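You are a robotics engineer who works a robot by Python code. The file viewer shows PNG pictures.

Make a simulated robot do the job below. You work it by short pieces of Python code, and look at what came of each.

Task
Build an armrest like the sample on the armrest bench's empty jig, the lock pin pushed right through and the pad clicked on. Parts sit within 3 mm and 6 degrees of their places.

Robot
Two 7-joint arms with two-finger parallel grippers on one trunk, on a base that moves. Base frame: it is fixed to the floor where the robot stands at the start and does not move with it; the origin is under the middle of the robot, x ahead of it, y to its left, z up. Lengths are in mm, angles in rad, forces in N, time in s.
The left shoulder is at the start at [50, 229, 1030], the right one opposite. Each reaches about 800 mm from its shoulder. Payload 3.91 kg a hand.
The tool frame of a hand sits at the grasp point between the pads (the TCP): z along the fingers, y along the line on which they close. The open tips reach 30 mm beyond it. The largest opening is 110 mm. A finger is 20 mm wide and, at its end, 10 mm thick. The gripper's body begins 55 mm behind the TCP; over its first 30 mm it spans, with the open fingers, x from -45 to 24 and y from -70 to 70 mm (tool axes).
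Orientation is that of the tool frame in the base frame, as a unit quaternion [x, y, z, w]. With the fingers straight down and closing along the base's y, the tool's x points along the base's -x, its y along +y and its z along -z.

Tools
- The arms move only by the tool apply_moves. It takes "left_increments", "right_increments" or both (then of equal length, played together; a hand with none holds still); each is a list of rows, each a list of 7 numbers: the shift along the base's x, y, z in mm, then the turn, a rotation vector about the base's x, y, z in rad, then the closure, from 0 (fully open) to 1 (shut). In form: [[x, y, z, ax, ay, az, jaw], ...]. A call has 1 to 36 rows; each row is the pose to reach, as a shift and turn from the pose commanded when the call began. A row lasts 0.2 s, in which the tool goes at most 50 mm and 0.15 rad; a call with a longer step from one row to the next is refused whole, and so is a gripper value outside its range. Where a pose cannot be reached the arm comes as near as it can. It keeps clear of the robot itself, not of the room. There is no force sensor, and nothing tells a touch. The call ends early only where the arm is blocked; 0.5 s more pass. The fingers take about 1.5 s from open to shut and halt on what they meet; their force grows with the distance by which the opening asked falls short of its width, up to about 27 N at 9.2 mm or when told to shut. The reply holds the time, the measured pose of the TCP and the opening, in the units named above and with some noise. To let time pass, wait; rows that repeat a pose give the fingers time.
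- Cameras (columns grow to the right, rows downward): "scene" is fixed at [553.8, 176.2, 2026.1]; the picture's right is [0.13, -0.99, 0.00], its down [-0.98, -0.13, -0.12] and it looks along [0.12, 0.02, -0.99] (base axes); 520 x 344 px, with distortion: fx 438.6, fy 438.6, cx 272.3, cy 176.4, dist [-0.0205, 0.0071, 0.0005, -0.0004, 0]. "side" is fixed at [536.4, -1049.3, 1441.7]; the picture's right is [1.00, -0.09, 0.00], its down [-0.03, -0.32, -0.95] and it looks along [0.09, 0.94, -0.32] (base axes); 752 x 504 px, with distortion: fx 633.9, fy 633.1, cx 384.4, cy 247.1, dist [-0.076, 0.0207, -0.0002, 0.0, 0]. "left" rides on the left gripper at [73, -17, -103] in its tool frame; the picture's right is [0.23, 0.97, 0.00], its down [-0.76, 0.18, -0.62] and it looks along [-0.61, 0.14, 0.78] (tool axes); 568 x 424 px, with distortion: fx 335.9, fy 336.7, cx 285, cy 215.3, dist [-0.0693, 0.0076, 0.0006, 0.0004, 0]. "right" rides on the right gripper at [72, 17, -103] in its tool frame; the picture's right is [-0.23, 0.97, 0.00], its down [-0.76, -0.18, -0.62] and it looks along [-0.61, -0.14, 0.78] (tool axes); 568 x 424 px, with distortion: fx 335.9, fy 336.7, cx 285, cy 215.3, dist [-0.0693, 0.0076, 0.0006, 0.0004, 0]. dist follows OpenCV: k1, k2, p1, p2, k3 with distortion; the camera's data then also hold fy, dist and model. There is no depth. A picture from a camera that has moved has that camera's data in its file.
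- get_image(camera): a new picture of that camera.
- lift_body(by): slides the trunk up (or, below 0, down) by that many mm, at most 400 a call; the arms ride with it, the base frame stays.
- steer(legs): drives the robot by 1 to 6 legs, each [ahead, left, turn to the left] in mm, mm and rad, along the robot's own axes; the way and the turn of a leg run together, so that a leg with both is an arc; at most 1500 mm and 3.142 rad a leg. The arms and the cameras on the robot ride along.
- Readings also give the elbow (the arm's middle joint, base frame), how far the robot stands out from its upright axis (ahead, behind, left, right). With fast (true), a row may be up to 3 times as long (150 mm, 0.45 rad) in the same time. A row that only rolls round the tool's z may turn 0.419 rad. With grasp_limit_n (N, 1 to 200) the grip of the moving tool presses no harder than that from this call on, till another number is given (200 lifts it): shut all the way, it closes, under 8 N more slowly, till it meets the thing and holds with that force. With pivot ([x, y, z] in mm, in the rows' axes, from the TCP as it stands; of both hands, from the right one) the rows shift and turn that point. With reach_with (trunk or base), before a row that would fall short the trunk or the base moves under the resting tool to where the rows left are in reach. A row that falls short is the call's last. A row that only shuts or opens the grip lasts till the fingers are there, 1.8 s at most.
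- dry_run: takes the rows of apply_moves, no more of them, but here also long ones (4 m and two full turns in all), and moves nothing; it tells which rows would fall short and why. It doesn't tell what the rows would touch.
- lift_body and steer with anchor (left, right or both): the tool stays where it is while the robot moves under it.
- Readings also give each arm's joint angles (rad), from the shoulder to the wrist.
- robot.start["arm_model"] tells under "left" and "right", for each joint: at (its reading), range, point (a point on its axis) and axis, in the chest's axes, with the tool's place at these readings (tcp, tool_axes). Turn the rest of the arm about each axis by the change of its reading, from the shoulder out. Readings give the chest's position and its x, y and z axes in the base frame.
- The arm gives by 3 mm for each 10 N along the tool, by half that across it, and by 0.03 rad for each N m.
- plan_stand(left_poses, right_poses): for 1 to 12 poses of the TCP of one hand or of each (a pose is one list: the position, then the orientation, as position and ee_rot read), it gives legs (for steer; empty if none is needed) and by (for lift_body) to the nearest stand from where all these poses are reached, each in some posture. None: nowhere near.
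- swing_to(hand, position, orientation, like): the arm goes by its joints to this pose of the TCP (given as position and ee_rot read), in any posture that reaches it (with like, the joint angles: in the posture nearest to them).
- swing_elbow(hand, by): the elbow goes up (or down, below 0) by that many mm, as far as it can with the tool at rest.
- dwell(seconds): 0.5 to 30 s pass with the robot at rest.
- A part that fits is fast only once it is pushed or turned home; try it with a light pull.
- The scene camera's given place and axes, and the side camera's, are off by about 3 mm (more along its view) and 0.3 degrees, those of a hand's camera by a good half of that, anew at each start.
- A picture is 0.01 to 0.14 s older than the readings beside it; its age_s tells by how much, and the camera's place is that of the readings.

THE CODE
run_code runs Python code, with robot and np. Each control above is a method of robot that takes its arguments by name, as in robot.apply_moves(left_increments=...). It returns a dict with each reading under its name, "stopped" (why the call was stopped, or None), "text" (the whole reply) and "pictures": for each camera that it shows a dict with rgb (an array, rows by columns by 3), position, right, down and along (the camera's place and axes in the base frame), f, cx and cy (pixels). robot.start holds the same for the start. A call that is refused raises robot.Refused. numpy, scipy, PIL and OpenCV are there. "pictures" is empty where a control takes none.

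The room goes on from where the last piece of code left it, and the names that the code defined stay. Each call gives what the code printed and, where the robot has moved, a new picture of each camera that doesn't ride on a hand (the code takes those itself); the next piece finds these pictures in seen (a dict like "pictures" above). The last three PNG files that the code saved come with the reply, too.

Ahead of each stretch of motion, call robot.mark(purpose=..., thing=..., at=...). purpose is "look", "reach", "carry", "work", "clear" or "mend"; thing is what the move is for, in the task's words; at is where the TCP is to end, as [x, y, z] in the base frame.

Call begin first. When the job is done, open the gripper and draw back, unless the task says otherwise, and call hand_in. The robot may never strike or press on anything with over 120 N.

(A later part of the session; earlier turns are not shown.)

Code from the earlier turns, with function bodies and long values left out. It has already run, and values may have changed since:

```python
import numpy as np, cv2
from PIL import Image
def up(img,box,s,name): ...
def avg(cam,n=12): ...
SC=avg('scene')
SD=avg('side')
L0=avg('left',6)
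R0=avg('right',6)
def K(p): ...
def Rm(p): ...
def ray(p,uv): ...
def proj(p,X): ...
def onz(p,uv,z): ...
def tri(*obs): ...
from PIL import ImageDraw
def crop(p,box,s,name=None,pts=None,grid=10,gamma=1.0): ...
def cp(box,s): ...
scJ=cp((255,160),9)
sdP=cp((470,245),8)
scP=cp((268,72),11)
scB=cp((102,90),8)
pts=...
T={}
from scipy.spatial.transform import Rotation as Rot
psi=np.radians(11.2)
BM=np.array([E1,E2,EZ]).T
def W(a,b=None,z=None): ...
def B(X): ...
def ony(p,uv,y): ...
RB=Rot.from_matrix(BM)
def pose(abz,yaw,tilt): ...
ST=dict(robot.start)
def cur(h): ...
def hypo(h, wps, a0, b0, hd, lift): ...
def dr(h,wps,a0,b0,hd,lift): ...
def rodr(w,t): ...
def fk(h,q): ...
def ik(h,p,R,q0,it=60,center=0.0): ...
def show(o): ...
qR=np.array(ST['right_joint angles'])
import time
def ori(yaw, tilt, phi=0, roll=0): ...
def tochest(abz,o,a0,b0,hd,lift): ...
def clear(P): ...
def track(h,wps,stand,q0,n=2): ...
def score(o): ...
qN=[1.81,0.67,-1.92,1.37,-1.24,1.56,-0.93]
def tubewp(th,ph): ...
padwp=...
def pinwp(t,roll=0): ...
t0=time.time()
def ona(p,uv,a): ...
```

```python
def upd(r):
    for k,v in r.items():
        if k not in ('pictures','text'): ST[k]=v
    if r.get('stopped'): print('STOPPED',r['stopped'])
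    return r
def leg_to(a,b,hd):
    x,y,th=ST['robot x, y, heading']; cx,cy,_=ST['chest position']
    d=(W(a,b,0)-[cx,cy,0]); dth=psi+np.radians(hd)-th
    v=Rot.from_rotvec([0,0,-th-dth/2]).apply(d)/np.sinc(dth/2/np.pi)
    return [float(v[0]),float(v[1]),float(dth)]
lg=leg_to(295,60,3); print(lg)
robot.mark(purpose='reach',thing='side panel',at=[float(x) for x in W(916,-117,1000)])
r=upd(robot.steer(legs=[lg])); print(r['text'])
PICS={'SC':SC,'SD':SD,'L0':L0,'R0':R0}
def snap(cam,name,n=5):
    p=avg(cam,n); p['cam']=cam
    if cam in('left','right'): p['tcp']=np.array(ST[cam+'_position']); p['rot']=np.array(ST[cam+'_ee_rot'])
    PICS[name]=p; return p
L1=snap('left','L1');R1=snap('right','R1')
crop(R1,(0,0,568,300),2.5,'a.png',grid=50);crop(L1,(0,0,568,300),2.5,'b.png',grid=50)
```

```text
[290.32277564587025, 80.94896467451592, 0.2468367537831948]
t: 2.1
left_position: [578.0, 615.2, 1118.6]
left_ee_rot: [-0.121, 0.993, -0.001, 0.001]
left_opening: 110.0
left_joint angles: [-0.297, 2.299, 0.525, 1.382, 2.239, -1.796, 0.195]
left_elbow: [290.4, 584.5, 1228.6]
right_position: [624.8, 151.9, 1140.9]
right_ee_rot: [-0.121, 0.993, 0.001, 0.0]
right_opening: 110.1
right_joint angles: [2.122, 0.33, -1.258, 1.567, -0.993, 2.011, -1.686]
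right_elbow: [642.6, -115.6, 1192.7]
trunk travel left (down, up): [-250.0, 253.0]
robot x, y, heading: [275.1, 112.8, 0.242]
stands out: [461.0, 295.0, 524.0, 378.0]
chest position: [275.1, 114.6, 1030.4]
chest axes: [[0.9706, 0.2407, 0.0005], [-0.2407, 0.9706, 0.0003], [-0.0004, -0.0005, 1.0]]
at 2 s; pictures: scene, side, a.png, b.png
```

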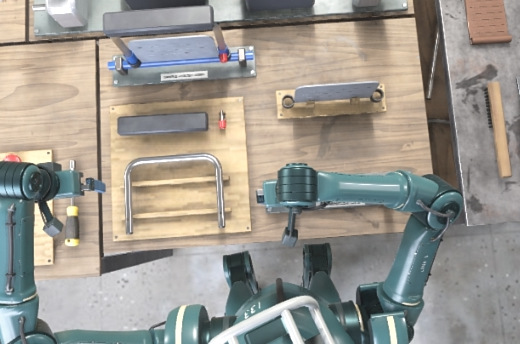

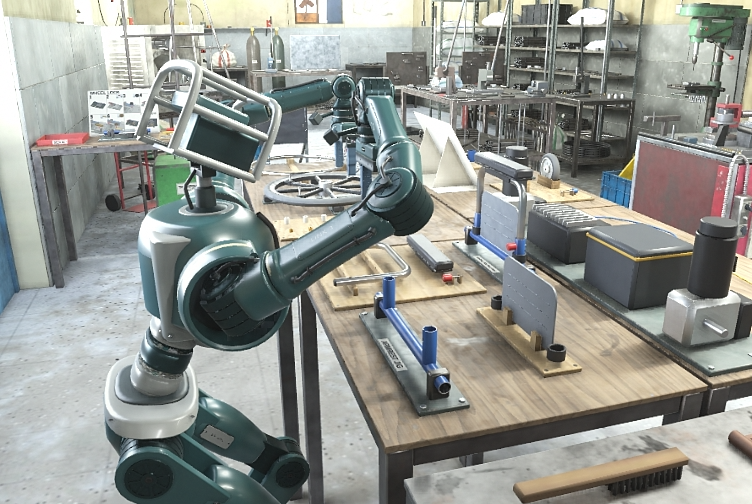

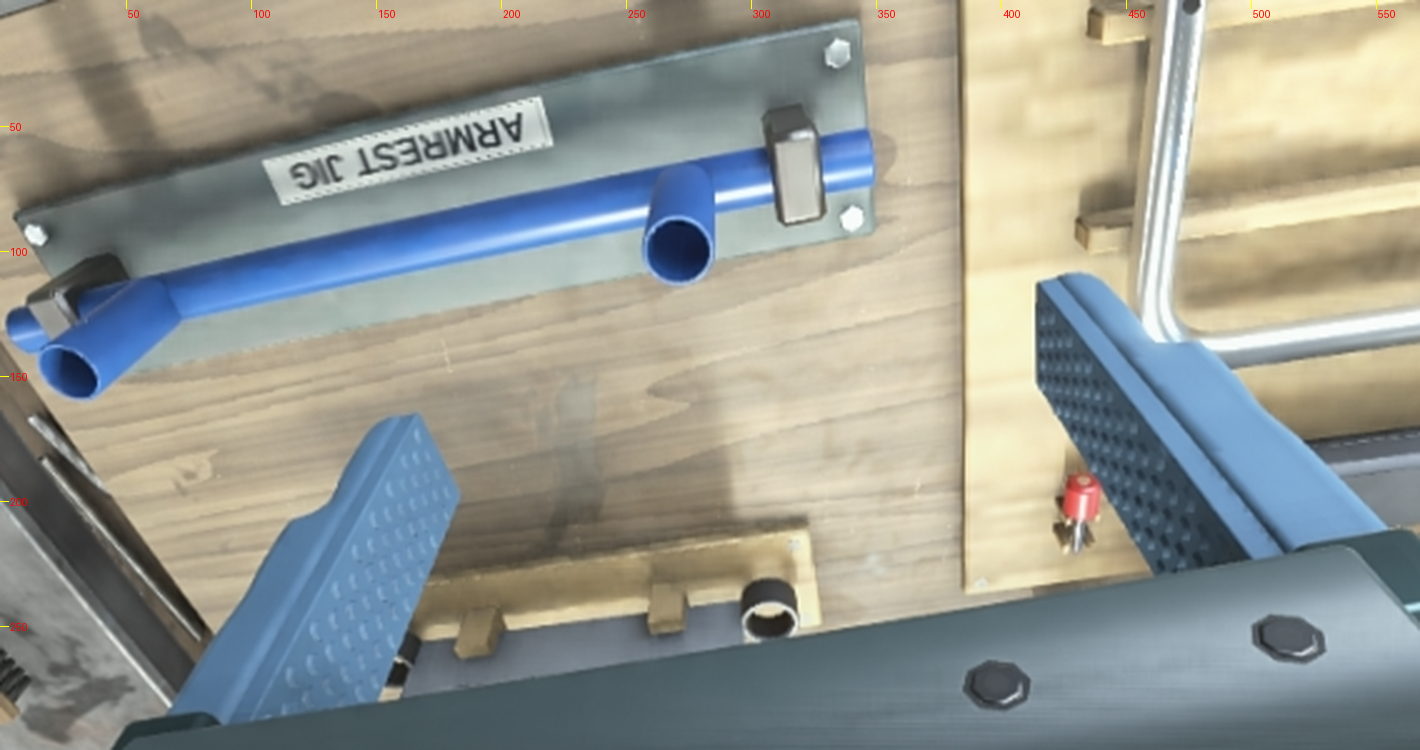

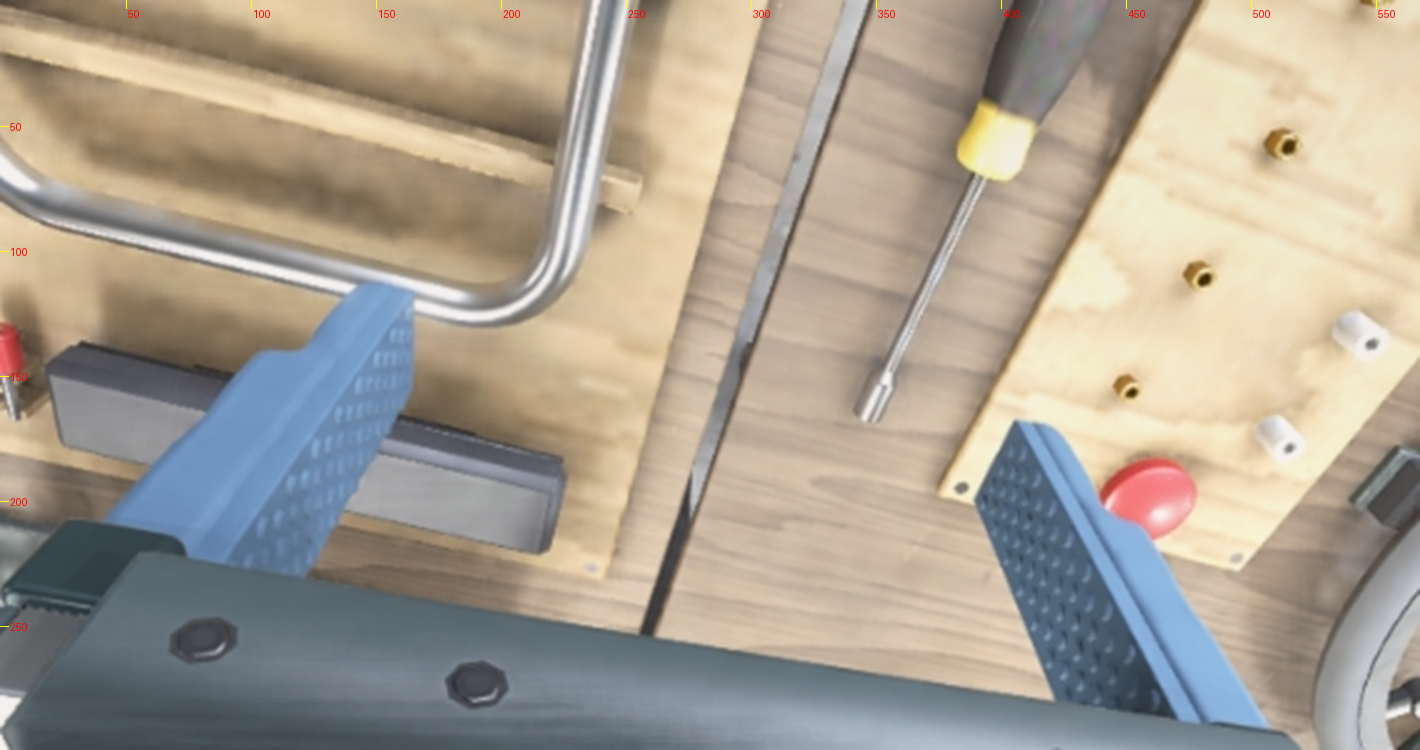

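```python
from scipy.spatial.transform import Slerp
from scipy.interpolate import PchipInterpolator
JAW={'left':0.0,'right':0.0}
def jaw(op): return float(np.clip(1-op/110.,0,1))
def mkrows(h,wps,vmax=42.,wmax=0.13,ease=True,nmin=2,start=None):
    # wps: (abz, Rot in bench frame, opening or None); returns rows relative to the present pose
    p0,r0=cur(h) if start is None else start
    Ps=[p0]+[W(w[0]) for w in wps]; Rs=[r0]+[RB*w[1] for w in wps]; Js=[JAW[h]]
    for w in wps: Js.append(Js[-1] if len(w)<3 or w[2] is None else jaw(w[2]))
    d=[max(np.linalg.norm(Ps[i+1]-Ps[i])/(wps[i][3] if len(wps[i])>3 else vmax),(Rs[i+1]*Rs[i].inv()).magnitude()/wmax,1e-3) for i in range(len(wps))]
    s=np.r_[0,np.cumsum(d)]; fp=PchipInterpolator(s,np.array(Ps)) if len(s)>2 else (lambda t:Ps[0]+(Ps[1]-Ps[0])*t/s[-1])
    sl=Slerp(s,Rot.concatenate(Rs))
    n=max(nmin,int(np.ceil(s[-1]))+(2 if ease else 0))
    while True:
        v=np.ones(n)
        if ease and n>=4: v[0]=0.45;v[-1]=0.3;v[-2]=0.7
        ts=np.minimum(np.cumsum(v)/v.sum()*s[-1],s[-1])
        PP=np.array([fp(t) for t in ts]); RR=sl(ts)
        dp=np.linalg.norm(np.diff(np.vstack([p0,PP]),axis=0),axis=1).max()
        al=Rot.concatenate([r0,RR]); dw=(al[1:]*al[:-1].inv()).magnitude().max()
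        if dp<49 and dw<0.147: break
        n+=1
    return [[float(x) for x in np.r_[PP[i]-p0,(RR[i]*r0.inv()).as_rotvec(),np.interp(ts[i],s,Js)]] for i in range(n)]
def where(h):
    p,r=cur(h); return B(p),RB.inv()*r
def rep(h,target=None):
    p,r=where(h); s='%s abz %s open %.1f q %s'%(h,p,ST[h+'_opening'],np.array(ST[h+'_joint angles']))
    if target is not None: s+=' | dp %s drot(deg) %s'%(p-np.array(target[0]),np.degrees((r*target[1].inv()).as_rotvec()))
    print(s,'chest',B(ST['chest position']))
def go(h,wps,dry=False,kw={},hold=0,**k):
    rows=mkrows(h,wps,**k); rows+= [rows[-1]]*hold
    if dry: print(len(rows),robot.dry_run(**{h+'_increments':rows})['text']); return
    r=upd(robot.apply_moves(**{h+'_increments':rows},**kw)); JAW[h]=rows[-1][6]; rep(h,wps[-1]); return r
def camtool(p):
    r=Rot.from_quat(p['rot']); return r.inv().apply(p['position']-p['tcp']),r.inv().apply(p['along']).round(4).tolist()
r=upd(robot.lift_body(by=100)); rep('right');rep('left')
R2=snap('right','R2');L2=snap('left','L2')
for p in (R1,R2,L1,L2): print(camtool(p))
wp=[((800,-60,1140),ori(-50,0),70),((916,-117,1075),ori(-90,0),40)]
go('right',wp,dry=True)
crop(R2,(0,0,568,300),2.5,'a.png',grid=50)
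```

```text
right abz [ 643.15   27.81 1236.9 ] open 110.1 q [ 2.12  0.33 -1.26  1.57 -0.99  2.01 -1.68] chest [ 291.24   59.67 1131.5 ]
left abz [ 688.92  492.16 1216.6 ] open 110.0 q [-0.3   2.29  0.53  1.39  2.24 -1.8   0.2 ] chest [ 291.24   59.67 1131.5 ]
(array([  72.51,   17.63, -103.18]), [-0.6074, -0.1409, 0.7818])
(array([  71.29,   16.8 , -106.04]), [-0.6077, -0.1416, 0.7814])
(array([  71.82,  -15.59, -103.49]), [-0.607, 0.1445, 0.7814])
(array([  74.18,  -15.96, -103.45]), [-0.608, 0.1453, 0.7806])
15 every row is in reach
at 4 s; pictures: scene, side, a.png
```

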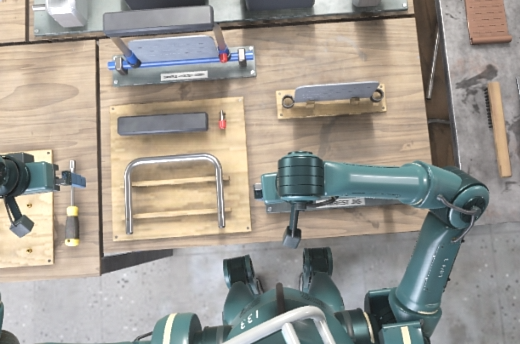

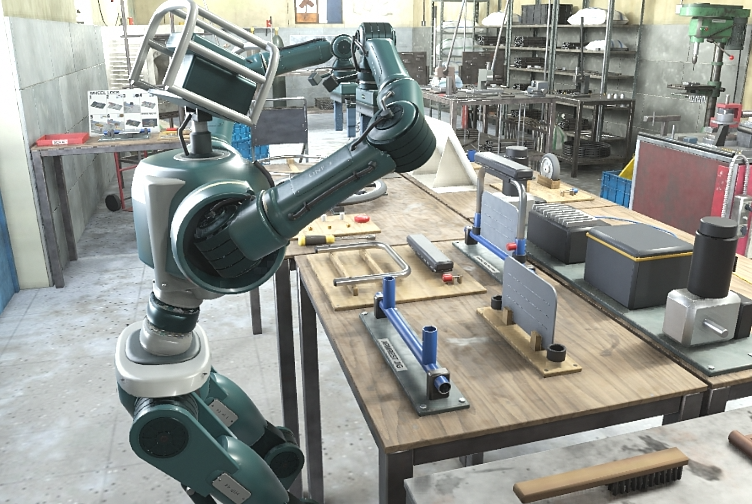

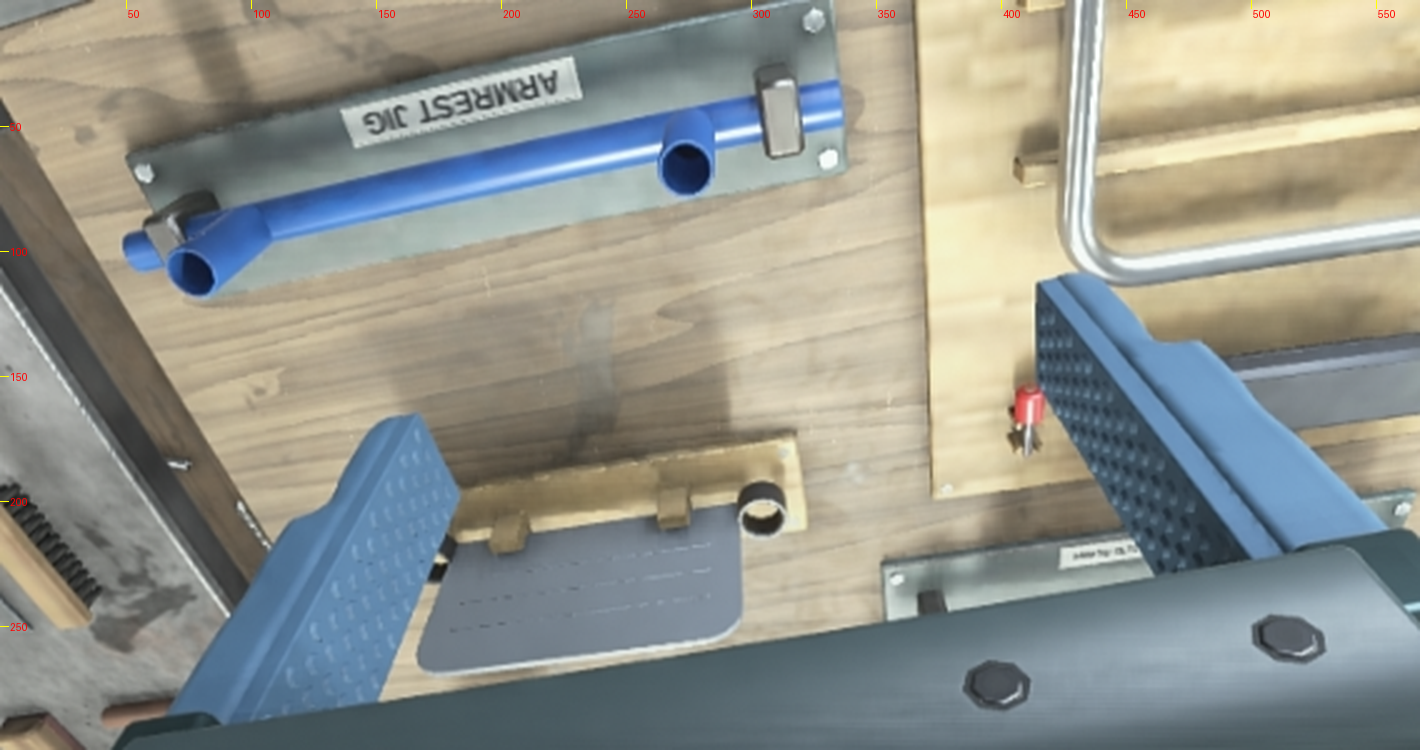

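```python
print(R2['position']-R1['position'],L2['position']-L1['position'])
print([ (p['along'].tolist()) for p in (R1,R2,L1,L2)])
robot.mark(purpose='reach',thing='side panel',at=[float(x) for x in W(916,-117,1075)])
go('right',wp)
R3=snap('right','R3');L3=snap('left','L3',2)
print(L3['position'],L2['position'],L3['along'].tolist(),camtool(R3),camtool(L3))
crop(R3,(0,0,568,300),2.5,'a.png',grid=50)
```

```text
[ 2.3 -0.2 99. ] [ 0.2  0.5 98.1]
[[0.6233, 0.0106, -0.7819], [0.6222, 0.0098, -0.7828], [0.5563, 0.2847, -0.7807], [0.5555, 0.2855, -0.781]]
right abz [ 916.11 -116.56 1078.1 ] open 39.8 q [ 1.93  0.31 -1.91  0.75 -1.18  1.68 -1.12] | dp [0.11 0.44 3.1 ] drot(deg) [-0.22  0.27  0.08] chest [ 291.     59.51 1131.5 ]
[ 511.9  582.4 1321.4] [ 512.   583.5 1320.1] [0.5551, 0.2852, -0.7813] (array([  72.83,   17.39, -103.16]), [-0.605, -0.1399, 0.7839]) (array([  73.81,  -16.57, -104.05]), [-0.6075, 0.1451, 0.7809])
at 8 s; pictures: scene, side, a.png
```

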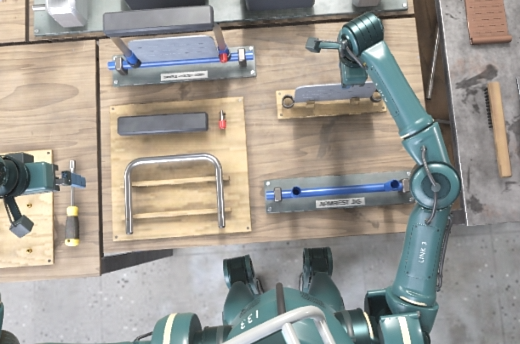

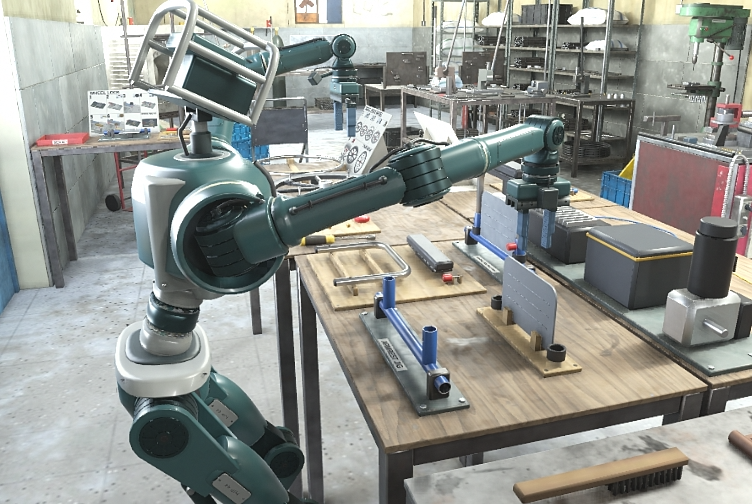

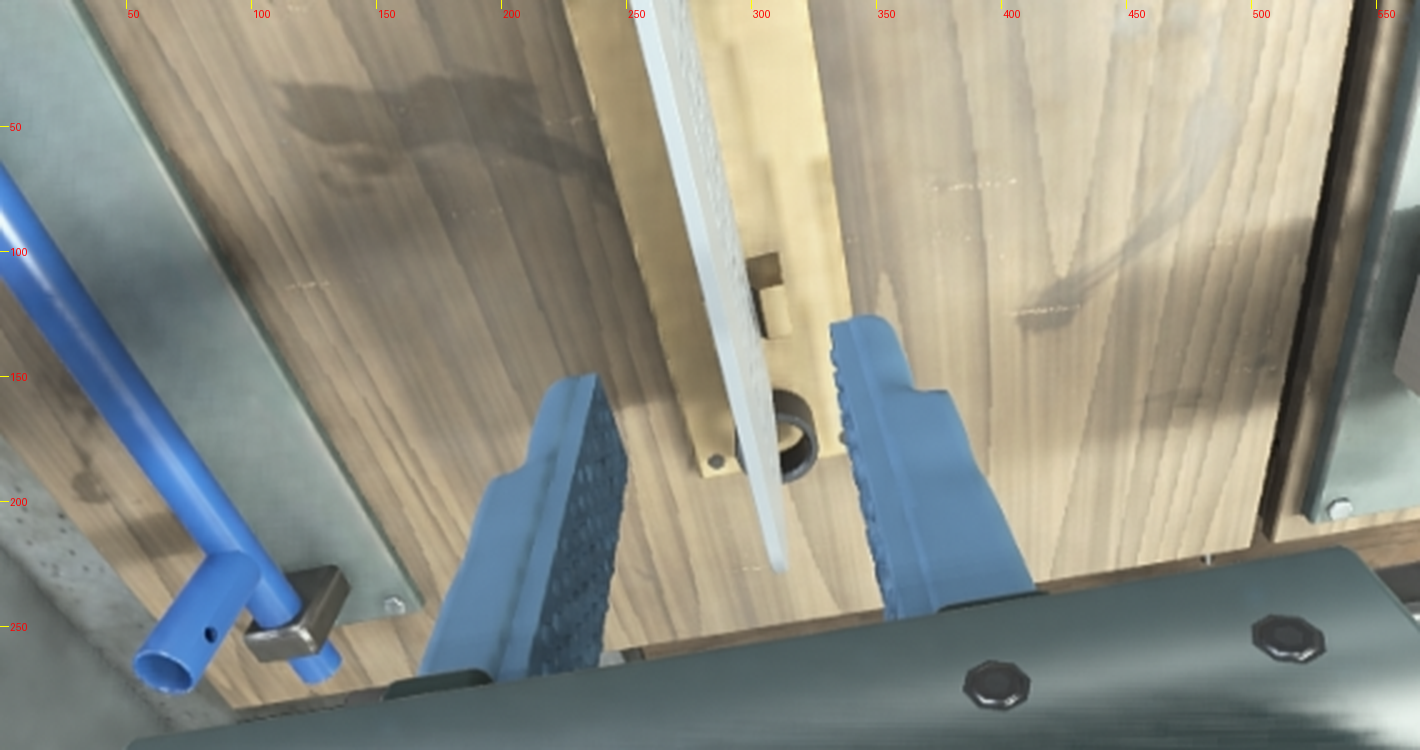

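```python
src=r'''
import numpy as np, cv2
from scipy.optimize import least_squares
from scipy.ndimage import map_coordinates, gaussian_filter1d
PV={};PS={};P0={}
def par(n,v,s):
    if n not in PV: PV[n]=float(v)
    P0[n]=float(v);PS[n]=float(s)
def rv(v): return cv2.Rodrigues(np.array(v,float))[0]
def addpose(n,p,sp,sr,r=(0,0,0)):
    sp=np.broadcast_to(sp,3);sr=np.broadcast_to(sr,3)
    for i,k in enumerate('xyz'): par(n+'.'+k,p[i],sp[i]);par(n+'.r'+k,r[i],sr[i])
def getpose(V,n): return np.array([V[n+'.x'],V[n+'.y'],V[n+'.z']]),rv([V[n+'.rx'],V[n+'.ry'],V[n+'.rz']])
def regpic(n):
    p=PICS[n]; c=p['cam']
    if c in('left','right'):
        addpose(c,(0,0,0),1.8,0.0032); addpose(n,(0,0,0),0.7,0.0010)
    else: addpose(c,(0,0,0),(3,3,5),0.005)
    U,_,Vt=np.linalg.svd(Rm(p)); p['Rb']=(U@Vt)@BM; p['ob']=B(p['position'])
def campose(V,n):
    p=PICS[n];c=p['cam'];t,R=getpose(V,c); Rc=p['Rb'].T; o=p['ob']
    if c in('left','right'):
        t2,R2=getpose(V,n); o=o+t2; Rc=R2@Rc
    return o+Rc@t,Rc@R
def pr(V,n,X,cam=None):
    p=PICS[n];o,Rc=cam or campose(V,n); c=(np.atleast_2d(X)-o)@Rc; x=c[:,0]/c[:,2];y=c[:,1]/c[:,2]
    k1,k2,p1,p2,k3=p['dist'];r2=x*x+y*y;f=1+k1*r2+k2*r2*r2
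    return np.c_[p['f']*(x*f+2*p1*x*y+p2*(r2+2*x*x))+p['cx'],p['fy']*(y*f+p1*(r2+2*y*y)+2*p2*x*y)+p['cy']]
def bray(n,uv,V=None):
    V=V or PV;p=PICS[n];o,Rc=campose(V,n)
    u=cv2.undistortPointsIter(np.array(uv,float).reshape(-1,1,2),K(p),np.array(p['dist']),None,None,(3,50,1e-9)).ravel()
    d=Rc@np.array([u[0],u[1],1]);return o,d/np.linalg.norm(d)
def bon(n,uv,ax,val):
    o,d=bray(n,uv);return o+d*(val-o[ax])/d[ax]
def btri(*obs):
    A=np.zeros((3,3));b=np.zeros(3);rs=[]
    for n,uv in obs:
        o,d=bray(n,uv); M=np.eye(3)-np.outer(d,d);A+=M;b+=M@o;rs.append((o,M))
    X=np.linalg.solve(A,b); return X,[round(float(np.linalg.norm(M@(X-o))),1) for o,M in rs]
# primitives: f(V,o,t)->points ; obj pose name, local geometry by lambdas
def circ(obj,g):
    def f(V,o,t):
        c,r,u,w=g(V);p,R=getpose(V,obj);a=np.radians(t)[:,None]
        return p+(np.array(c)+r*(np.cos(a)*np.array(u)+np.sin(a)*np.array(w)))@R.T
    return f
def line(obj,g):
    def f(V,o,t):
        a,b=g(V);p,R=getpose(V,obj);a=np.array(a,float);b=np.array(b,float)
        return p+(a+(b-a)*t[:,None])@R.T
    return f
def sil(obj,g,side):
    def f(V,o,t):
        a,b,r=g(V);p,R=getpose(V,obj);a=p+R@np.array(a,float);b=p+R@np.array(b,float);d=(b-a)/np.linalg.norm(b-a)
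        v=o-a;v=v-d*(v@d);D=np.linalg.norm(v);v/=D;w=np.cross(d,v)
        return a+(b-a)*t[:,None]+r*(v*r/D+side*w*np.sqrt(1-(r/D)**2))
    return f
def feat(n,kind):
    p=PICS[n];key='F'+kind
    if key not in p:
        I=p['f32'];r,g,b=I[...,0],I[...,1],I[...,2]
        p[key]={'lum':[I.mean(2)],'blue':[b-r],'red':[r-g],'rgb':[r,g,b]}[kind]
    return p[key]
EDG={};PTS={}
def edge(n,name,f,t,kind='rgb',sign=0,thr=8,sig=0.35,ok=None):
    EDG[(n,name)]=dict(n=n,f=f,t=np.array(t,float),kind=kind,sign=sign,thr=thr,sig=sig,ok=ok)
def measure(e,w):
    n=e['n'];cam=campose(PV,n);t=e['t'];x=pr(PV,n,e['f'](PV,cam[0],t),cam);x2=pr(PV,n,e['f'](PV,cam[0],t+1e-3),cam)
    d=x2-x;d/=np.linalg.norm(d,axis=1)[:,None];nn=np.c_[-d[:,1],d[:,0]]
    s=np.arange(-w-1,w+1.01,0.125);G=x[:,None,:]+s[None,:,None]*nn[:,None,:]
    gs=[gaussian_filter1d(map_coordinates(F,[G[...,1],G[...,0]],order=1,mode='nearest'),4,axis=1,order=1)*8 for F in feat(n,e['kind'])]
    g=np.sqrt(np.mean(np.square(gs),0)) if e['sign']==0 else gs[0]*e['sign']
    gi=g[:,8:-8];k=gi.argmax(1);H,Wd=PICS[n]['f32'].shape[:2]
    good=(k>0)&(k<gi.shape[1]-1)&(gi.max(1)>e['thr'])&(x[:,0]>2)&(x[:,0]<Wd-3)&(x[:,1]>2)&(x[:,1]<H-3)
    if e['ok'] is not None: good&=e['ok'](x[:,0],x[:,1])
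    i=np.arange(len(t));a,b,c=g[i,k+7],g[i,k+8],g[i,k+9];off=s[k+8]+0.125*np.clip(0.5*(a-c)/(a-2*b+c-1e-9),-1,1)
    e['tm']=t[good];e['x']=(x+off[:,None]*nn)[good];e['nn']=nn[good]
class Rec(dict):
    def __init__(s,d): super().__init__(d); s.used=set()
    def __getitem__(s,k): s.used.add(k); return dict.__getitem__(s,k)
def rE(V,e):
    cam=campose(V,e['n']);x=pr(V,e['n'],e['f'](V,cam[0],e['tm']),cam)
    return ((x-e['x'])*e['nn']).sum(1)/e['sig']/np.sqrt(max(1,len(e['tm'])/6))
def point(n,name,uv,f,sig=0.4): PTS[(n,name)]=dict(n=n,uv=np.array(uv,float),f=f,sig=sig)
def rP(V,e): return (pr(V,e['n'],e['f'](V))[0]-e['uv'])/e['sig']
def fpt(name,X=None,s=10):
    if X is not None:
        for i,k in enumerate('xyz'): par(name+'.'+k,X[i],s)
    return lambda V:np.array([V[name+'.x'],V[name+'.y'],V[name+'.z']])
EXTRA={}
COV={}
def solve(ws=(2.5,1.5,1.0),free=None,pics=None,edges=True):
    for w in ws:
        blocks=[]
        for k,e in EDG.items():
            if not edges or (pics and e['n'] not in pics): continue
            if not e.get('lock'): measure(e,w)
            if len(e['tm']): blocks.append((rE,e,np.sqrt(max(1,len(e['tm'])/6))))
        blocks+=[(rP,e,1) for e in PTS.values() if not pics or e['n'] in pics]+[((lambda V,e:e(V)),e,0) for e in EXTRA.values()]
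        deps=[]
        for f,e,_ in blocks:
            V=Rec(PV);f(V,e);deps.append([k for k in V.used if PS[k]>0 and (free is None or any(k.startswith(x) for x in free))])
        names=sorted(set(sum(deps,[])));ix={k:i for i,k in enumerate(names)};sg=np.array([PS[k] for k in names])
        for it in range(3):
            A=np.eye(len(names));b=np.array([(PV[k]-P0[k])/PS[k] for k in names])
            for (f,e,sc),dp in zip(blocks,deps):
                if not dp: continue
                r=f(PV,e);wt=1/(1+(r*sc/1.8)**2) if edges else np.ones(len(r));J=np.zeros((len(r),len(dp)))
                for j,k in enumerate(dp):
                    v=PV[k];PV[k]=v+PS[k]*1e-4;J[:,j]=(f(PV,e)-r)*1e4;PV[k]=v
                ii=[ix[k] for k in dp];A[np.ix_(ii,ii)]+=J.T@(J*wt[:,None]);b[ii]+=J.T@(r*wt)
            dx=-np.linalg.solve(A,b)*sg
            for k,d in zip(names,dx): PV[k]+=d
    C=np.linalg.inv(A)*np.outer(sg,sg);COV.clear();COV.update(C=C,ix=ix)
def lock():
    for e in EDG.values(): e['lock']=True
def pp(*pre):
    for x in pre:
        o=[]
        for k in PV:
            if k.startswith(x):
                m=57.296 if '.r' in k and k[-2]=='r' else 1
                sd=np.sqrt(COV['C'][COV['ix'][k],COV['ix'][k]]) if k in COV.get('ix',{}) else 0
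                o.append('%s=%.2f(%.2f)'%(k,PV[k]*m,sd*m))
        print(' '.join(o))
def resid(pics=None):
    for k,e in EDG.items():
        if 'tm' in e and len(e['tm']) and (not pics or k[0] in pics):
            r=rE(PV,e)*e['sig']*np.sqrt(max(1,len(e['tm'])/6));print('%s/%s n%d/%d m%.2f s%.2f;'%(k[0],k[1],len(r),len(e['t']),np.median(r),r.std()),end=' ')
    for k,e in PTS.items():
        if not pics or k[0] in pics: print('%s/%s %s;'%(k[0],k[1],rP(PV,e)*e['sig']),end=' ')
    print()
def ov(n,box,s,name=None,extra=(),gamma=1.0,grid=10,meas=True):
    im=crop(PICS[n],box,s,grid=grid,gamma=gamma);d=ImageDraw.Draw(im);o=campose(PV,n)[0]
    def dot(x,c,r=1.2):
        for u,v in x:
            X=(u-box[0]+.5)*s;Y=(v-box[1]+.5)*s;d.ellipse([X-r,Y-r,X+r,Y+r],fill=c)
    for k,e in EDG.items():
        if k[0]==n:
            if meas and 'x' in e: dot(e['x'],(255,0,0))
            dot(pr(PV,n,e['f'](PV,o,e['t'])),(0,255,0))
    for k,e in PTS.items():
        if k[0]==n: dot([e['uv']],(255,0,0),2);dot(pr(PV,n,e['f'](PV)),(0,255,0),2)
    for X in extra: dot(pr(PV,n,X),(255,0,255))
    if name: im.save(name)
    return im
def tile(ims,name,cols=2):
    w=max(i.width for i in ims);h=max(i.height for i in ims);o=Image.new('RGB',(w*cols,h*((len(ims)+cols-1)//cols)))
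    for k,i in enumerate(ims): o.paste(i,((k%cols)*w,(k//cols)*h))
    o.save(name)
def around(n,X,r,s,**k):
    u,v=pr(PV,n,X)[0];u=int(round(u));v=int(round(v));return ov(n,(u-r,v-r,u+r,v+r),s,**k)
'''
exec(src)
SC['cam']='scene';SD['cam']='side';L0['cam']='left';R0['cam']='right'
for n in PICS: regpic(n)
c25=cp((0,0),2.5)
for k in ('boltFR','boltNR','boltNL','standFR','standNR','boardNR','sockL','sockR','ringL','ringR','holeR','holeL','pinhead'):
    f=fpt('p_'+k,B(T[k])); point('SC',k,pts[k][0],f); point('SD',k,pts[k][1],f)
def mp(n,k,uv,X=None,sig=0.5): point(n,k,uv,fpt('p_'+k,X),sig)
mp('R1','boltNL',c25(837,53));mp('R1','boltNR',c25(36,235));mp('R1','sockL',c25(678,249));mp('R1','sockR',c25(71,371));mp('R1','ringL',c25(770,621));mp('R1','holeR',c25(1191,5));mp('R1','pinhead',c25(1081,498),sig=1)
mp('R1','boltFL',c25(851,218),(701,70,866));mp('SC','boltFL',scJ(117,213))
mp('R2','boltNL',c25(813,19));mp('R2','boltNR',c25(144,173));mp('R2','sockL',c25(686,168));mp('R2','sockR',c25(193,272));mp('R2','ringL',c25(762,516));mp('R2','boltFL',c25(828,158));mp('R2','pinhead',c25(1029,404),sig=1)
mp('R3','sockR',c25(164,670));mp('R3','boltFR',c25(394,605));mp('R3','standNR',c25(716,461))
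c4=cp((100,90),4)
mp('L0','holeR',c4(315,369));mp('L0','holeL',c4(1132,392));mp('L0','boardNL',c4(1280,205),(587,490,863));mp('SC','boardNL',scB(115,1177))
mp('L1','boardFL',c25(591,567),(935,490,863));mp('SC','boardFL',scB(88,151))
mp('R1','boardFR',c25(981,583),(935,130,863));mp('R2','boardFR',c25(947,489));mp('SC','boardFR',scB(1103,79))
mp('R1','standNL',c25(795,545),(885,23,865));mp('R2','standNL',c25(785,453));mp('SC','standNL',scP(147,472))
solve(ws=(1,),edges=False); pp('scene','side','right','left'); resid()
for k in PV:
    if k.startswith('p_') and k.endswith('.x'): print(k[:-2],fpt(k[:-2])(PV))
```

```text
scene.x=-2.20(2.47) scene.rx=-0.06(0.13) scene.y=1.54(2.52) scene.ry=-0.30(0.12) scene.z=0.88(2.31) scene.rz=0.25(0.12)
side.x=-0.14(2.24) side.rx=0.03(0.11) side.y=1.25(2.50) side.ry=-0.16(0.10) side.z=3.23(3.27) side.rz=-0.04(0.18)
right.x=-1.45(1.09) right.rx=-0.02(0.13) right.y=1.88(1.19) right.ry=-0.16(0.13) right.z=-0.51(1.21) right.rz=-0.14(0.12)
left.x=-1.01(1.42) left.rx=-0.04(0.16) left.y=0.76(1.38) left.ry=-0.08(0.16) left.z=-1.10(1.53) left.rz=-0.00(0.16)
SC/boltFR [-0.03  0.21]; SD/boltFR [-0.08 -0.09]; SC/boltNR [ 0.17 -0.2 ]; SD/boltNR [ 0.12 -0.07]; SC/boltNL [0.11 0.07]; SD/boltNL [ 0.16 -0.04]; SC/standFR [ 0.04 -0.03]; SD/standFR [-0.01  0.  ]; SC/standNR [ 0.01 -0.08]; SD/standNR [-0.03  0.02]; SC/boardNR [0.04 0.06]; SD/boardNR [ 0.06 -0.02]; SC/sockL [0.12 0.38]; SD/sockL [-0.01  0.11]; SC/sockR [-0.21  0.18]; SD/sockR [-0.    0.21]; SC/ringL [0.18 0.02]; SD/ringL [-0.09  0.04]; SC/ringR [ 0.04 -0.03]; SD/ringR [-0.01  0.  ]; SC/holeR [-0.29 -0.47]; SD/holeR [-0.12  0.05]; SC/holeL [ 0.12 -0.11]; SD/holeL [-0.06 -0.07]; SC/pinhead [-0.01 -0.08]; SD/pinhead [ 0.07 -0.14]; R1/boltNL [-0.1  -0.16]; R1/boltNR [-0.11 -0.2 ]; R1/sockL [0.11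 0.38]; R1/sockR [-0.02  0.35]; R1/ringL [-0.07 -0.23]; R1/holeR [-0.07 -0.21]; R1/pinhead [-0.19 -0.69]; R1/boltFL [ 0.11 -0.01]; SC/boltFL [-0.03  0.09]; R2/boltNL [0.18 0.12]; R2/boltNR [ 0.19 -0.12]; R2/sockL [-0.02 -0.19]; R2/sockR [-0.08 -0.09]; R2/ringL [0.23 0.4 ]; R2/boltFL [-0.17  0.07]; R2/pinhead [-0.13  0.03]; R3/sockR [-0.08  0.  ]; R3/boltFR [0.28 0.05]; R3/standNR [-0.01  0.02]; L0/holeR [-0.17  0.07]; L0/holeL [ 0.04 -0.03]; L0/boardNL [0.1  0.04]; SC/boardNL [0.2  0.02]; L1/boardFL [-0.07 -0.02]; SC/boardFL [-0.15  0.02]; R1/boardFR [-0.09  0.11]; R2/boardFR [-0.03 -0.06]; SC/boardFR [-0.16  0.07]; R1/standNL [-0.03  0.16]; R2/standNL [-0.29 -0.14]; SC/standNL [-0.48  0.01]; 
p_boltFR [ 698.93 -298.99  863.06]
p_boltNR [ 631.19 -298.85  863.27]
p_boltNL [631.18  78.5  862.04]
p_standFR [ 944.08 -250.72  861.42]
p_standNR [ 883.93 -250.18  861.12]
p_boardNR [585.76 139.33 860.  ]
p_sockL [665.38   9.34 964.86]
p_sockR [ 665.01 -229.83  965.04]
p_ringL [913.33   9.29 891.52]
p_ringR [ 914.04 -230.32  891.59]
p_holeR [629.75 204.82 896.94]
p_holeL [629.26 442.82 897.23]
p_pinhead [866.17 188.63 876.26]
p_boltFL [699.13  78.14 863.63]
p_boardNL [587.13 488.27 857.52]
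p_boardFL [937.21 488.74 856.73]
p_boardFR [934.74 138.88 861.45]
p_standNL [884.6   29.79 861.36]
at 8 s; pictures: none, as the robot has not moved
```

```python
X_,Y_,Z_=np.eye(3)
addpose('jig',(665.2,-110.2,965),5,(0.0005,0.0005,0.01))
for k,v,s in (('sp',240,1),('ro',12.6,1),('ri',10.8,1),('railz',-68,3),('railr',11,1),('holez',-18,3),('holer',3.6,1)): par('g.'+k,v,s)
addpose('pan0',(913.7,-110.5,891.5),5,(0.003,0.01,0.01))
for k,v,s in (('Ro',17.3,1),('Ri',13.8,1),('Rh',20,2),('pt',4,1),('ptop',107,3),('pw',104,3),('poff',0,0.5)): par('g.'+k,v,s)
def sock_top(sd,r): return circ('jig',lambda V:((0,sd*V['g.sp']/2,0),V['g.'+r],X_,Y_))
def sock_sil(sd,side): return sil('jig',lambda V:((0,sd*V['g.sp']/2,0),(0,sd*V['g.sp']/2,-55),V['g.ro']),side)
def rail_sil(side): return sil('jig',lambda V:((0,-100,V['g.railz']),(0,100,V['g.railz']),V['g.railr']),side)
def ring_c(o,sd,r,bot=0): return circ(o,lambda V:((0,sd*V['g.sp']/2,-bot*V['g.Rh']),V['g.'+r],X_,Y_))
def ring_sil(o,sd,side): return sil(o,lambda V:((0,sd*V['g.sp']/2,0),(0,sd*V['g.sp']/2,-V['g.Rh']),V['g.Ro']),side)
def pan_top(o,f): return line(o,lambda V:((V['g.poff']+f*V['g.pt']/2,-75,V['g.ptop']),(V['g.poff']+f*V['g.pt']/2,75,V['g.ptop'])))
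def facing(n,X):
    o=campose(PV,n)[0];return np.degrees(np.arctan2(o[1]-X[1],o[0]-X[0]))
ls=np.linspace
def add_sock(n,sd,inner=True,t=(0.1,0.9),outer=True):
    c=getpose(PV,'jig')[0]+[0,sd*120,0];fa=facing(n,c)
    if outer: edge(n,'so%d'%sd,sock_top(sd,'ro'),fa+180+ls(-80,80,12),'rgb')
    if inner: edge(n,'si%d'%sd,sock_top(sd,'ri'),ls(0,360,20,endpoint=False),'lum',sign=-1*0)
    if t:
        for side in(-1,1): edge(n,'ss%d%d'%(sd,side),sock_sil(sd,side),ls(*t,10),'rgb')
for n in ('R1','R2'):
    add_sock(n,1,t=(0.1,0.6));add_sock(n,-1,t=(0.1,0.5))
add_sock('R3',-1,t=(0.1,0.8));add_sock('SD',1,inner=False,t=(0.2,0.8),outer=False);add_sock('SD',-1,inner=False,t=(0.1,0.45))
for n in ('R1','R2','SC','SD','R3'):
    for side in(-1,1): edge(n,'rail%d'%side,rail_sil(side),ls(0.2,0.7,20) if n=='SD' else ls(0,1,24),'blue')
for sd in(-1,1):
    edge('SC','so%d'%sd,sock_top(sd,'ro'),ls(-50,50,8),'blue')
    edge('SC','ringo%d'%sd,ring_c('pan0',sd,'Ro'),ls(-50,110,10) if sd==1 else ls(-110,0,8),'lum')
    edge('SD','rings%d'%sd,ring_sil('pan0',-1,sd),ls(.15,.85,6),'lum')
edge('SD','ringsL',ring_sil('pan0',1,-1),ls(.15,.85,6),'lum')
edge('SD','ringoR',ring_c('pan0',-1,'Ro'),ls(10,70,5),'lum')
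edge('SD','ringbR',ring_c('pan0',-1,'Ro',1),ls(-170,-40,10),'lum')
edge('R3','ringb',ring_c('pan0',-1,'Ro',1),ls(10,75,6),'lum');edge('R3','ringo',ring_c('pan0',-1,'Ro'),ls(-70,0,6),'lum');edge('R3','ringi',ring_c('pan0',-1,'Ri'),ls(-70,40,8),'lum')
edge('R3','ptopN',pan_top('pan0',-1),ls(0,1,30));edge('R3','ptopF',pan_top('pan0',1),ls(0,1,30),thr=3)
for n in ('R1','R2'): edge(n,'ringb',ring_c('pan0',1,'Ro',1),ls(110,250,10),'lum')
edge('R2','ptopF',pan_top('pan0',1),ls(0,1,30));edge('SD','ptopF',pan_top('pan0',1),ls(0,0.9,30))
J=getpose(PV,'jig')[0];Pn=getpose(PV,'pan0')[0]
solve();pp('scene','side','right','left','jig','pan0','g.');resid()
tile([around('R1',J+[0,120,-20],28,8),around('R1',J+[0,-120,-20],28,8),around('R3',J+[0,-120,-20],28,8),around('SD',J+[0,-120,-20],28,8),around('R3',Pn+[0,-120,-10],28,8),around('SD',Pn+[0,-120,-10],28,8)],'a.png',3)
def toolpts(n,Xt):
    p=PICS[n];h=p['cam'];Rt=np.array([[0.229,0.9735,0],[-0.7613,0.1794,-0.623],[-0.6066,0.1422,0.7822]])
    r=Rot.from_quat(p['rot']);return B(p['tcp']+r.apply(Xt))
fing=lambda op:[[x,y*op/2,z] for x in(-10,10) for y in(-1,1) for z in ls(30,-30,7)]
ov('R3',(200,0,400,260),5,'b.png',extra=[toolpts('R3',fing(39.8))])
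```

```text
scene.x=-1.45(2.31) scene.rx=0.02(0.11) scene.y=2.85(2.23) scene.ry=-0.32(0.11) scene.z=-0.80(2.09) scene.rz=0.25(0.10)
side.x=0.44(1.98) side.rx=-0.10(0.10) side.y=-1.33(2.19) side.ry=-0.15(0.09) side.z=5.32(2.58) side.rz=0.05(0.13)
right.x=-1.10(0.83) right.rx=0.02(0.07) right.y=1.85(0.96) right.ry=-0.25(0.09) right.z=0.48(1.06) right.rz=-0.20(0.09)
left.x=-1.00(1.39) left.rx=-0.05(0.16) left.y=0.81(1.35) left.ry=-0.08(0.16) left.z=-1.36(1.52) left.rz=-0.00(0.16)
jig.x=665.57(0.64) jig.rx=0.01(0.03) jig.y=-110.78(0.60) jig.ry=-0.00(0.03) jig.z=964.84(1.20) jig.rz=-0.09(0.10)
pan0.x=914.17(0.75) pan0.rx=0.01(0.13) pan0.y=-111.01(0.72) pan0.ry=-0.15(0.25) pan0.z=890.81(1.39) pan0.rz=0.01(0.12)
g.sp=239.75(0.49) g.ro=703.43(2.74) g.ri=598.17(4.69) g.railz=-69.10(0.25) g.railr=10.67(0.06) g.holez=-18.00(0.00) g.holer=3.60(0.00) g.Ro=16.69(0.15) g.Ri=12.39(0.24) g.Rh=19.75(0.44) g.pt=4.05(0.12) g.ptop=105.72(0.54) g.pw=104.00(0.00) g.poff=-0.04(0.45)
R1/so1 n1/12 m-0.06 s0.00; R1/si1 n20/20 m-0.10 s0.25; R1/ss1-1 n10/10 m0.18 s0.13; R1/ss11 n10/10 m-0.06 s0.10; R1/so-1 n9/12 m0.46 s0.28; R1/si-1 n19/20 m-0.01 s0.56; R1/ss-1-1 n9/10 m0.06 s0.28; R1/ss-11 n10/10 m-0.03 s0.06; R2/so1 n8/12 m0.99 s0.38; R2/si1 n17/20 m0.19 s0.45; R2/ss1-1 n10/10 m0.12 s0.30; R2/ss11 n10/10 m-0.06 s0.04; R2/so-1 n10/12 m0.35 s0.33; R2/si-1 n20/20 m-0.14 s0.57; R2/ss-1-1 n7/10 m0.25 s0.31; R2/ss-11 n10/10 m-0.10 s0.13; R3/so-1 n7/12 m-0.23 s0.49; R3/si-1 n19/20 m0.22 s0.38; R3/ss-1-1 n10/10 m-0.08 s0.12; R3/ss-11 n10/10 m0.09 s0.19; SD/ss1-1 n10/10 m-0.09 s0.03; SD/ss11 n10/10 m-0.09 s0.43; SD/so-1 n10/12 m0.25 s0.27; SD/ss-1-1 n10/10 m-0.05 s0.08; SD/ss-11 n10/10 m0.05 s0.22; R1/rail-1 n24/24 m0.03 s0.12; R1/rail1 n24/24 m0.03 s0.07; R2/rail-1 n24/24 m-0.04 s0.10; R2/rail1 n24/24 m-0.13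 s0.04; SC/rail-1 n24/24 m0.17 s0.06; SC/rail1 n24/24 m-0.22 s0.18; SD/rail-1 n20/20 m0.25 s0.08; SD/rail1 n18/20 m-0.51 s0.11; R3/rail-1 n14/24 m-0.30 s0.04; R3/rail1 n18/24 m0.21 s0.10; SC/so-1 n8/8 m-0.07 s0.29; SC/ringo-1 n8/8 m0.20 s0.29; SD/rings-1 n6/6 m0.12 s0.13; SC/so1 n8/8 m-0.06 s0.14; SC/ringo1 n10/10 m0.41 s0.25; SD/rings1 n6/6 m0.01 s0.28; SD/ringoR n5/5 m-0.02 s0.30; SD/ringbR n10/10 m0.02 s0.11; R3/ringb n6/6 m-0.15 s0.23; R3/ringo n6/6 m-0.19 s0.24; R3/ringi n5/8 m0.05 s0.25; R3/ptopN n25/30 m0.00 s0.15; R3/ptopF n21/30 m0.07 s0.19; R1/ringb n10/10 m0.05 s0.12; R2/ringb n10/10 m0.10 s0.14; R2/ptopF n30/30 m-0.01 s0.14; SD/ptopF n24/30 m0.00 s0.11; SC/boltFR [-0.44  0.21]; SD/boltFR [-0.03  0.  ]; SC/boltNR [-0.02 -0.17]; SD/boltNR [ 0.07 -0.01]; SC/boltNL [0.2 0.1]; SD/boltNL [ 0.01 -0.01]; SC/standFR [-0.05  0.25]; SD/standFR [ 0.17 -0.06]; SC/standNR [-0.34  0.17]; SD/standNR [-0.05  0.03]; SC/boardNR [ 0.05 -0.04]; SD/boardNR [-0.03 -0.02]; SC/sockL [0.06 0.38]; SD/sockL [-0.19  0.14]; SC/sockR [-0.47  0.13]; SD/sockR [-0.01  0.64]; SC/ringL [0.18 0.25]; SD/ringL [-0.02  0.09]; SC/ringR [-0.04  0.21]; SD/ringR [ 0.15 -0.05]; SC/holeR [-0.14 -0.54]; SD/holeR [-0.23  0.2 ]; SC/holeL [ 0.17 -0.27]; SD/holeL [-0.19 -0.08]; SC/pinhead [0.07 0.06]; SD/pinhead [ 0.11 -0.07]; R1/boltNL [-0.09 -0.15]; R1/boltNR [-0.23 -0.19]; R1/sockL [0.01 0.44]; R1/sockR [0.04 0.25]; R1/ringL [-0.07 -0.11]; R1/holeR [ 0.1  -0.03]; R1/pinhead [ 0.02 -0.48]; R1/boltFL [ 0.1  -0.05]; SC/boltFL [0.04 0.16]; R2/boltNL [0.24 0.24]; R2/boltNR [0.2  0.05]; R2/sockL [ 0.06 -0.08]; R2/sockR [0.07 0.01]; R2/ringL [0.32 0.6 ]; R2/boltFL [-0.11  0.15]; R2/pinhead [0.11 0.28]; R3/sockR [-0.15  0.38]; R3/boltFR [0.25 0.29]; R3/standNR [0.19 0.23]; L0/holeR [-0.24  0.03]; L0/holeL [ 0.05 -0.04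]; L0/boardNL [0.11 0.05]; SC/boardNL [0.25 0.03]; L1/boardFL [-0.03  0.04]; SC/boardFL [-0.03  0.09]; R1/boardFR [-0.13  0.04]; R2/boardFR [0.05 0.07]; SC/boardFR [-0.09  0.16]; R1/standNL [-0.04  0.09]; R2/standNL [-0.21 -0.01]; SC/standNL [-0.45  0.1 ];
at 8 s; pictures: a.png, b.png
```

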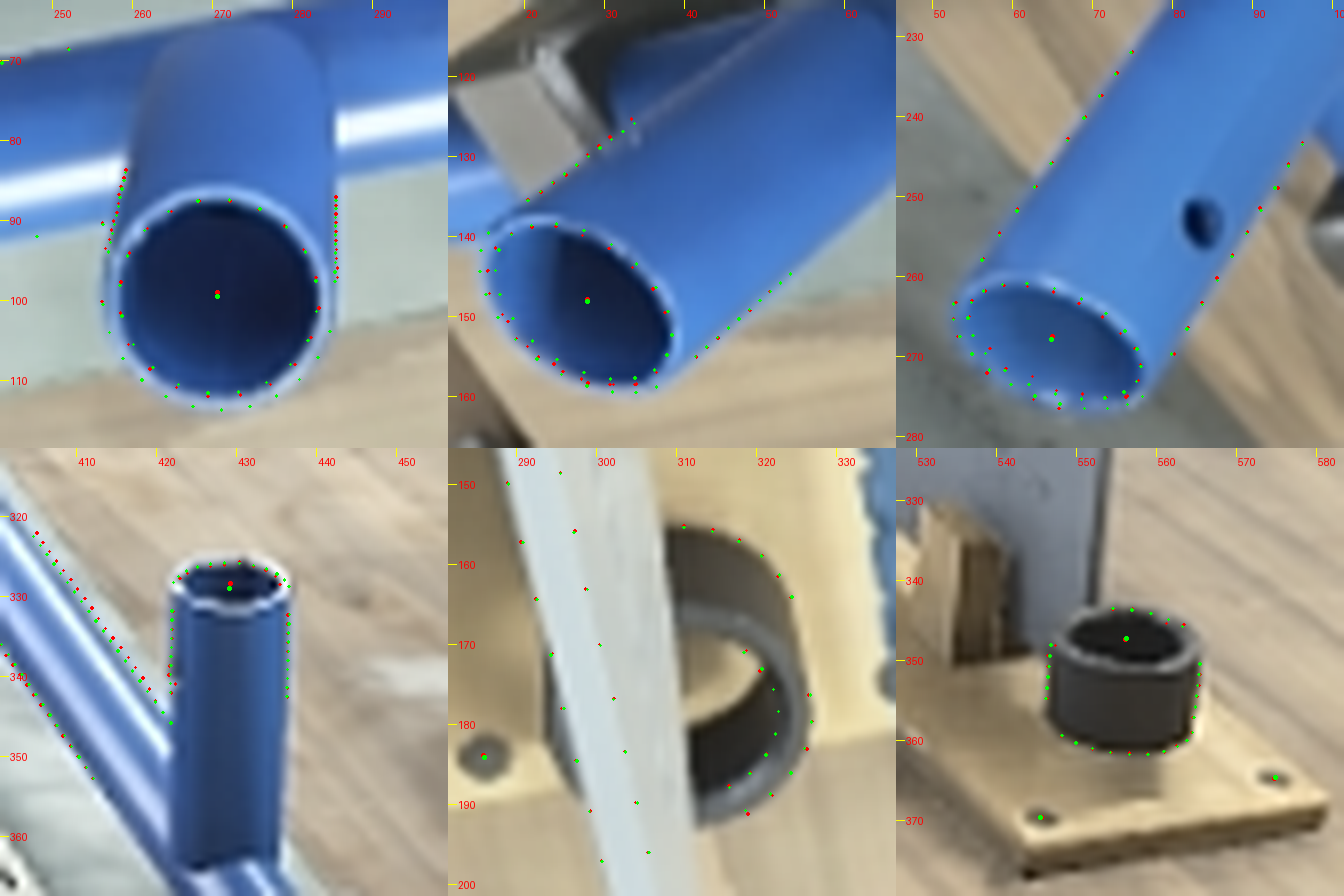

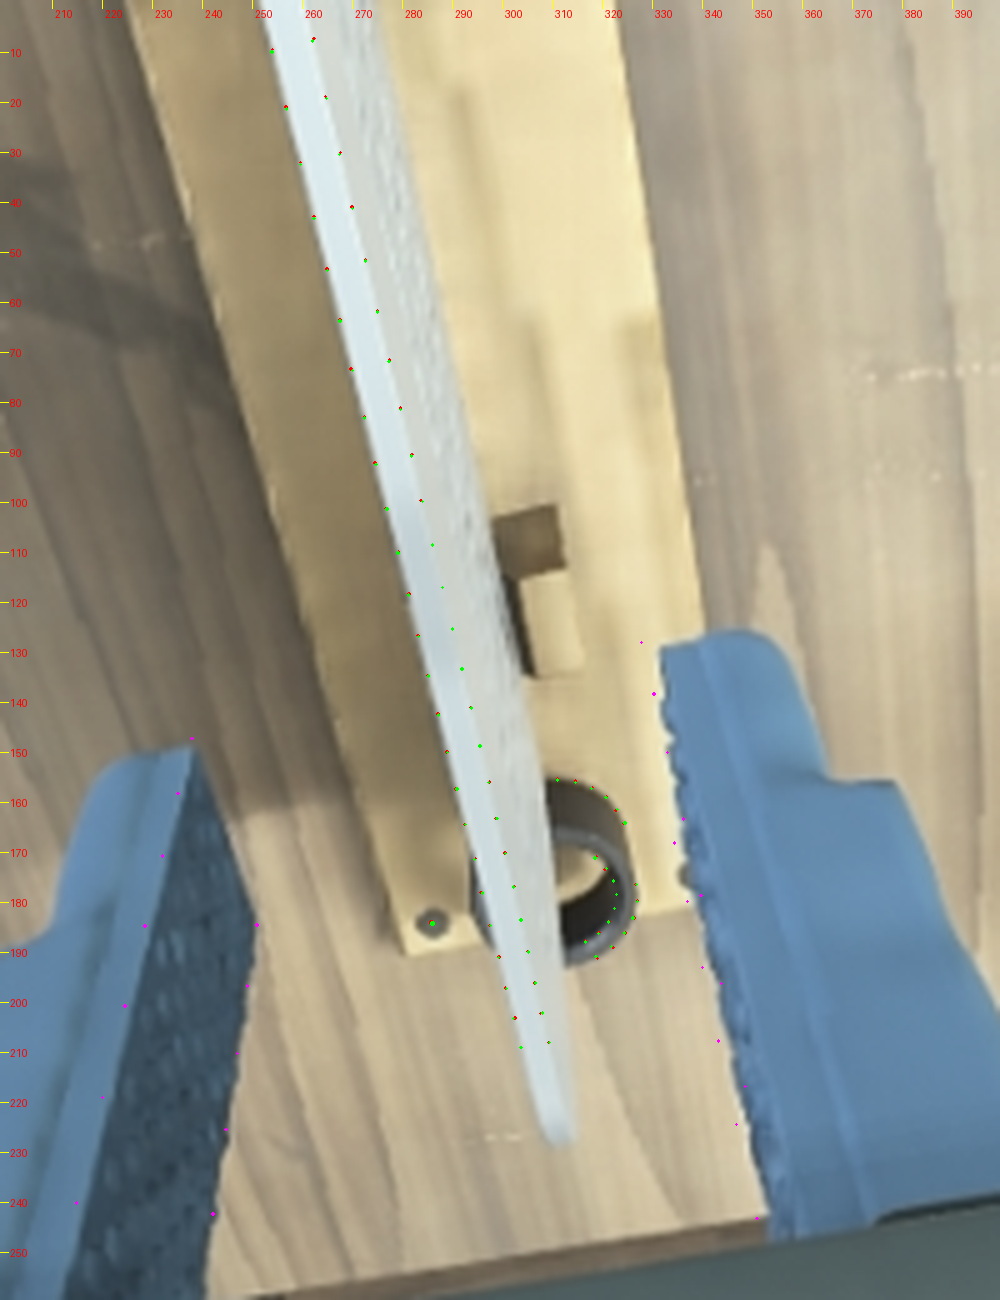

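```python
tile([crop(R1,(150,155,200,205),10),crop(R1,(395,105,445,165),10),crop(R3,(215,140,265,200),10),crop(L1,(135,105,185,165),10),crop(L1,(375,155,425,210),10),crop(R3,(315,115,365,185),8)],'a.png',3)
```

```text
at 8 s; pictures: a.png
```

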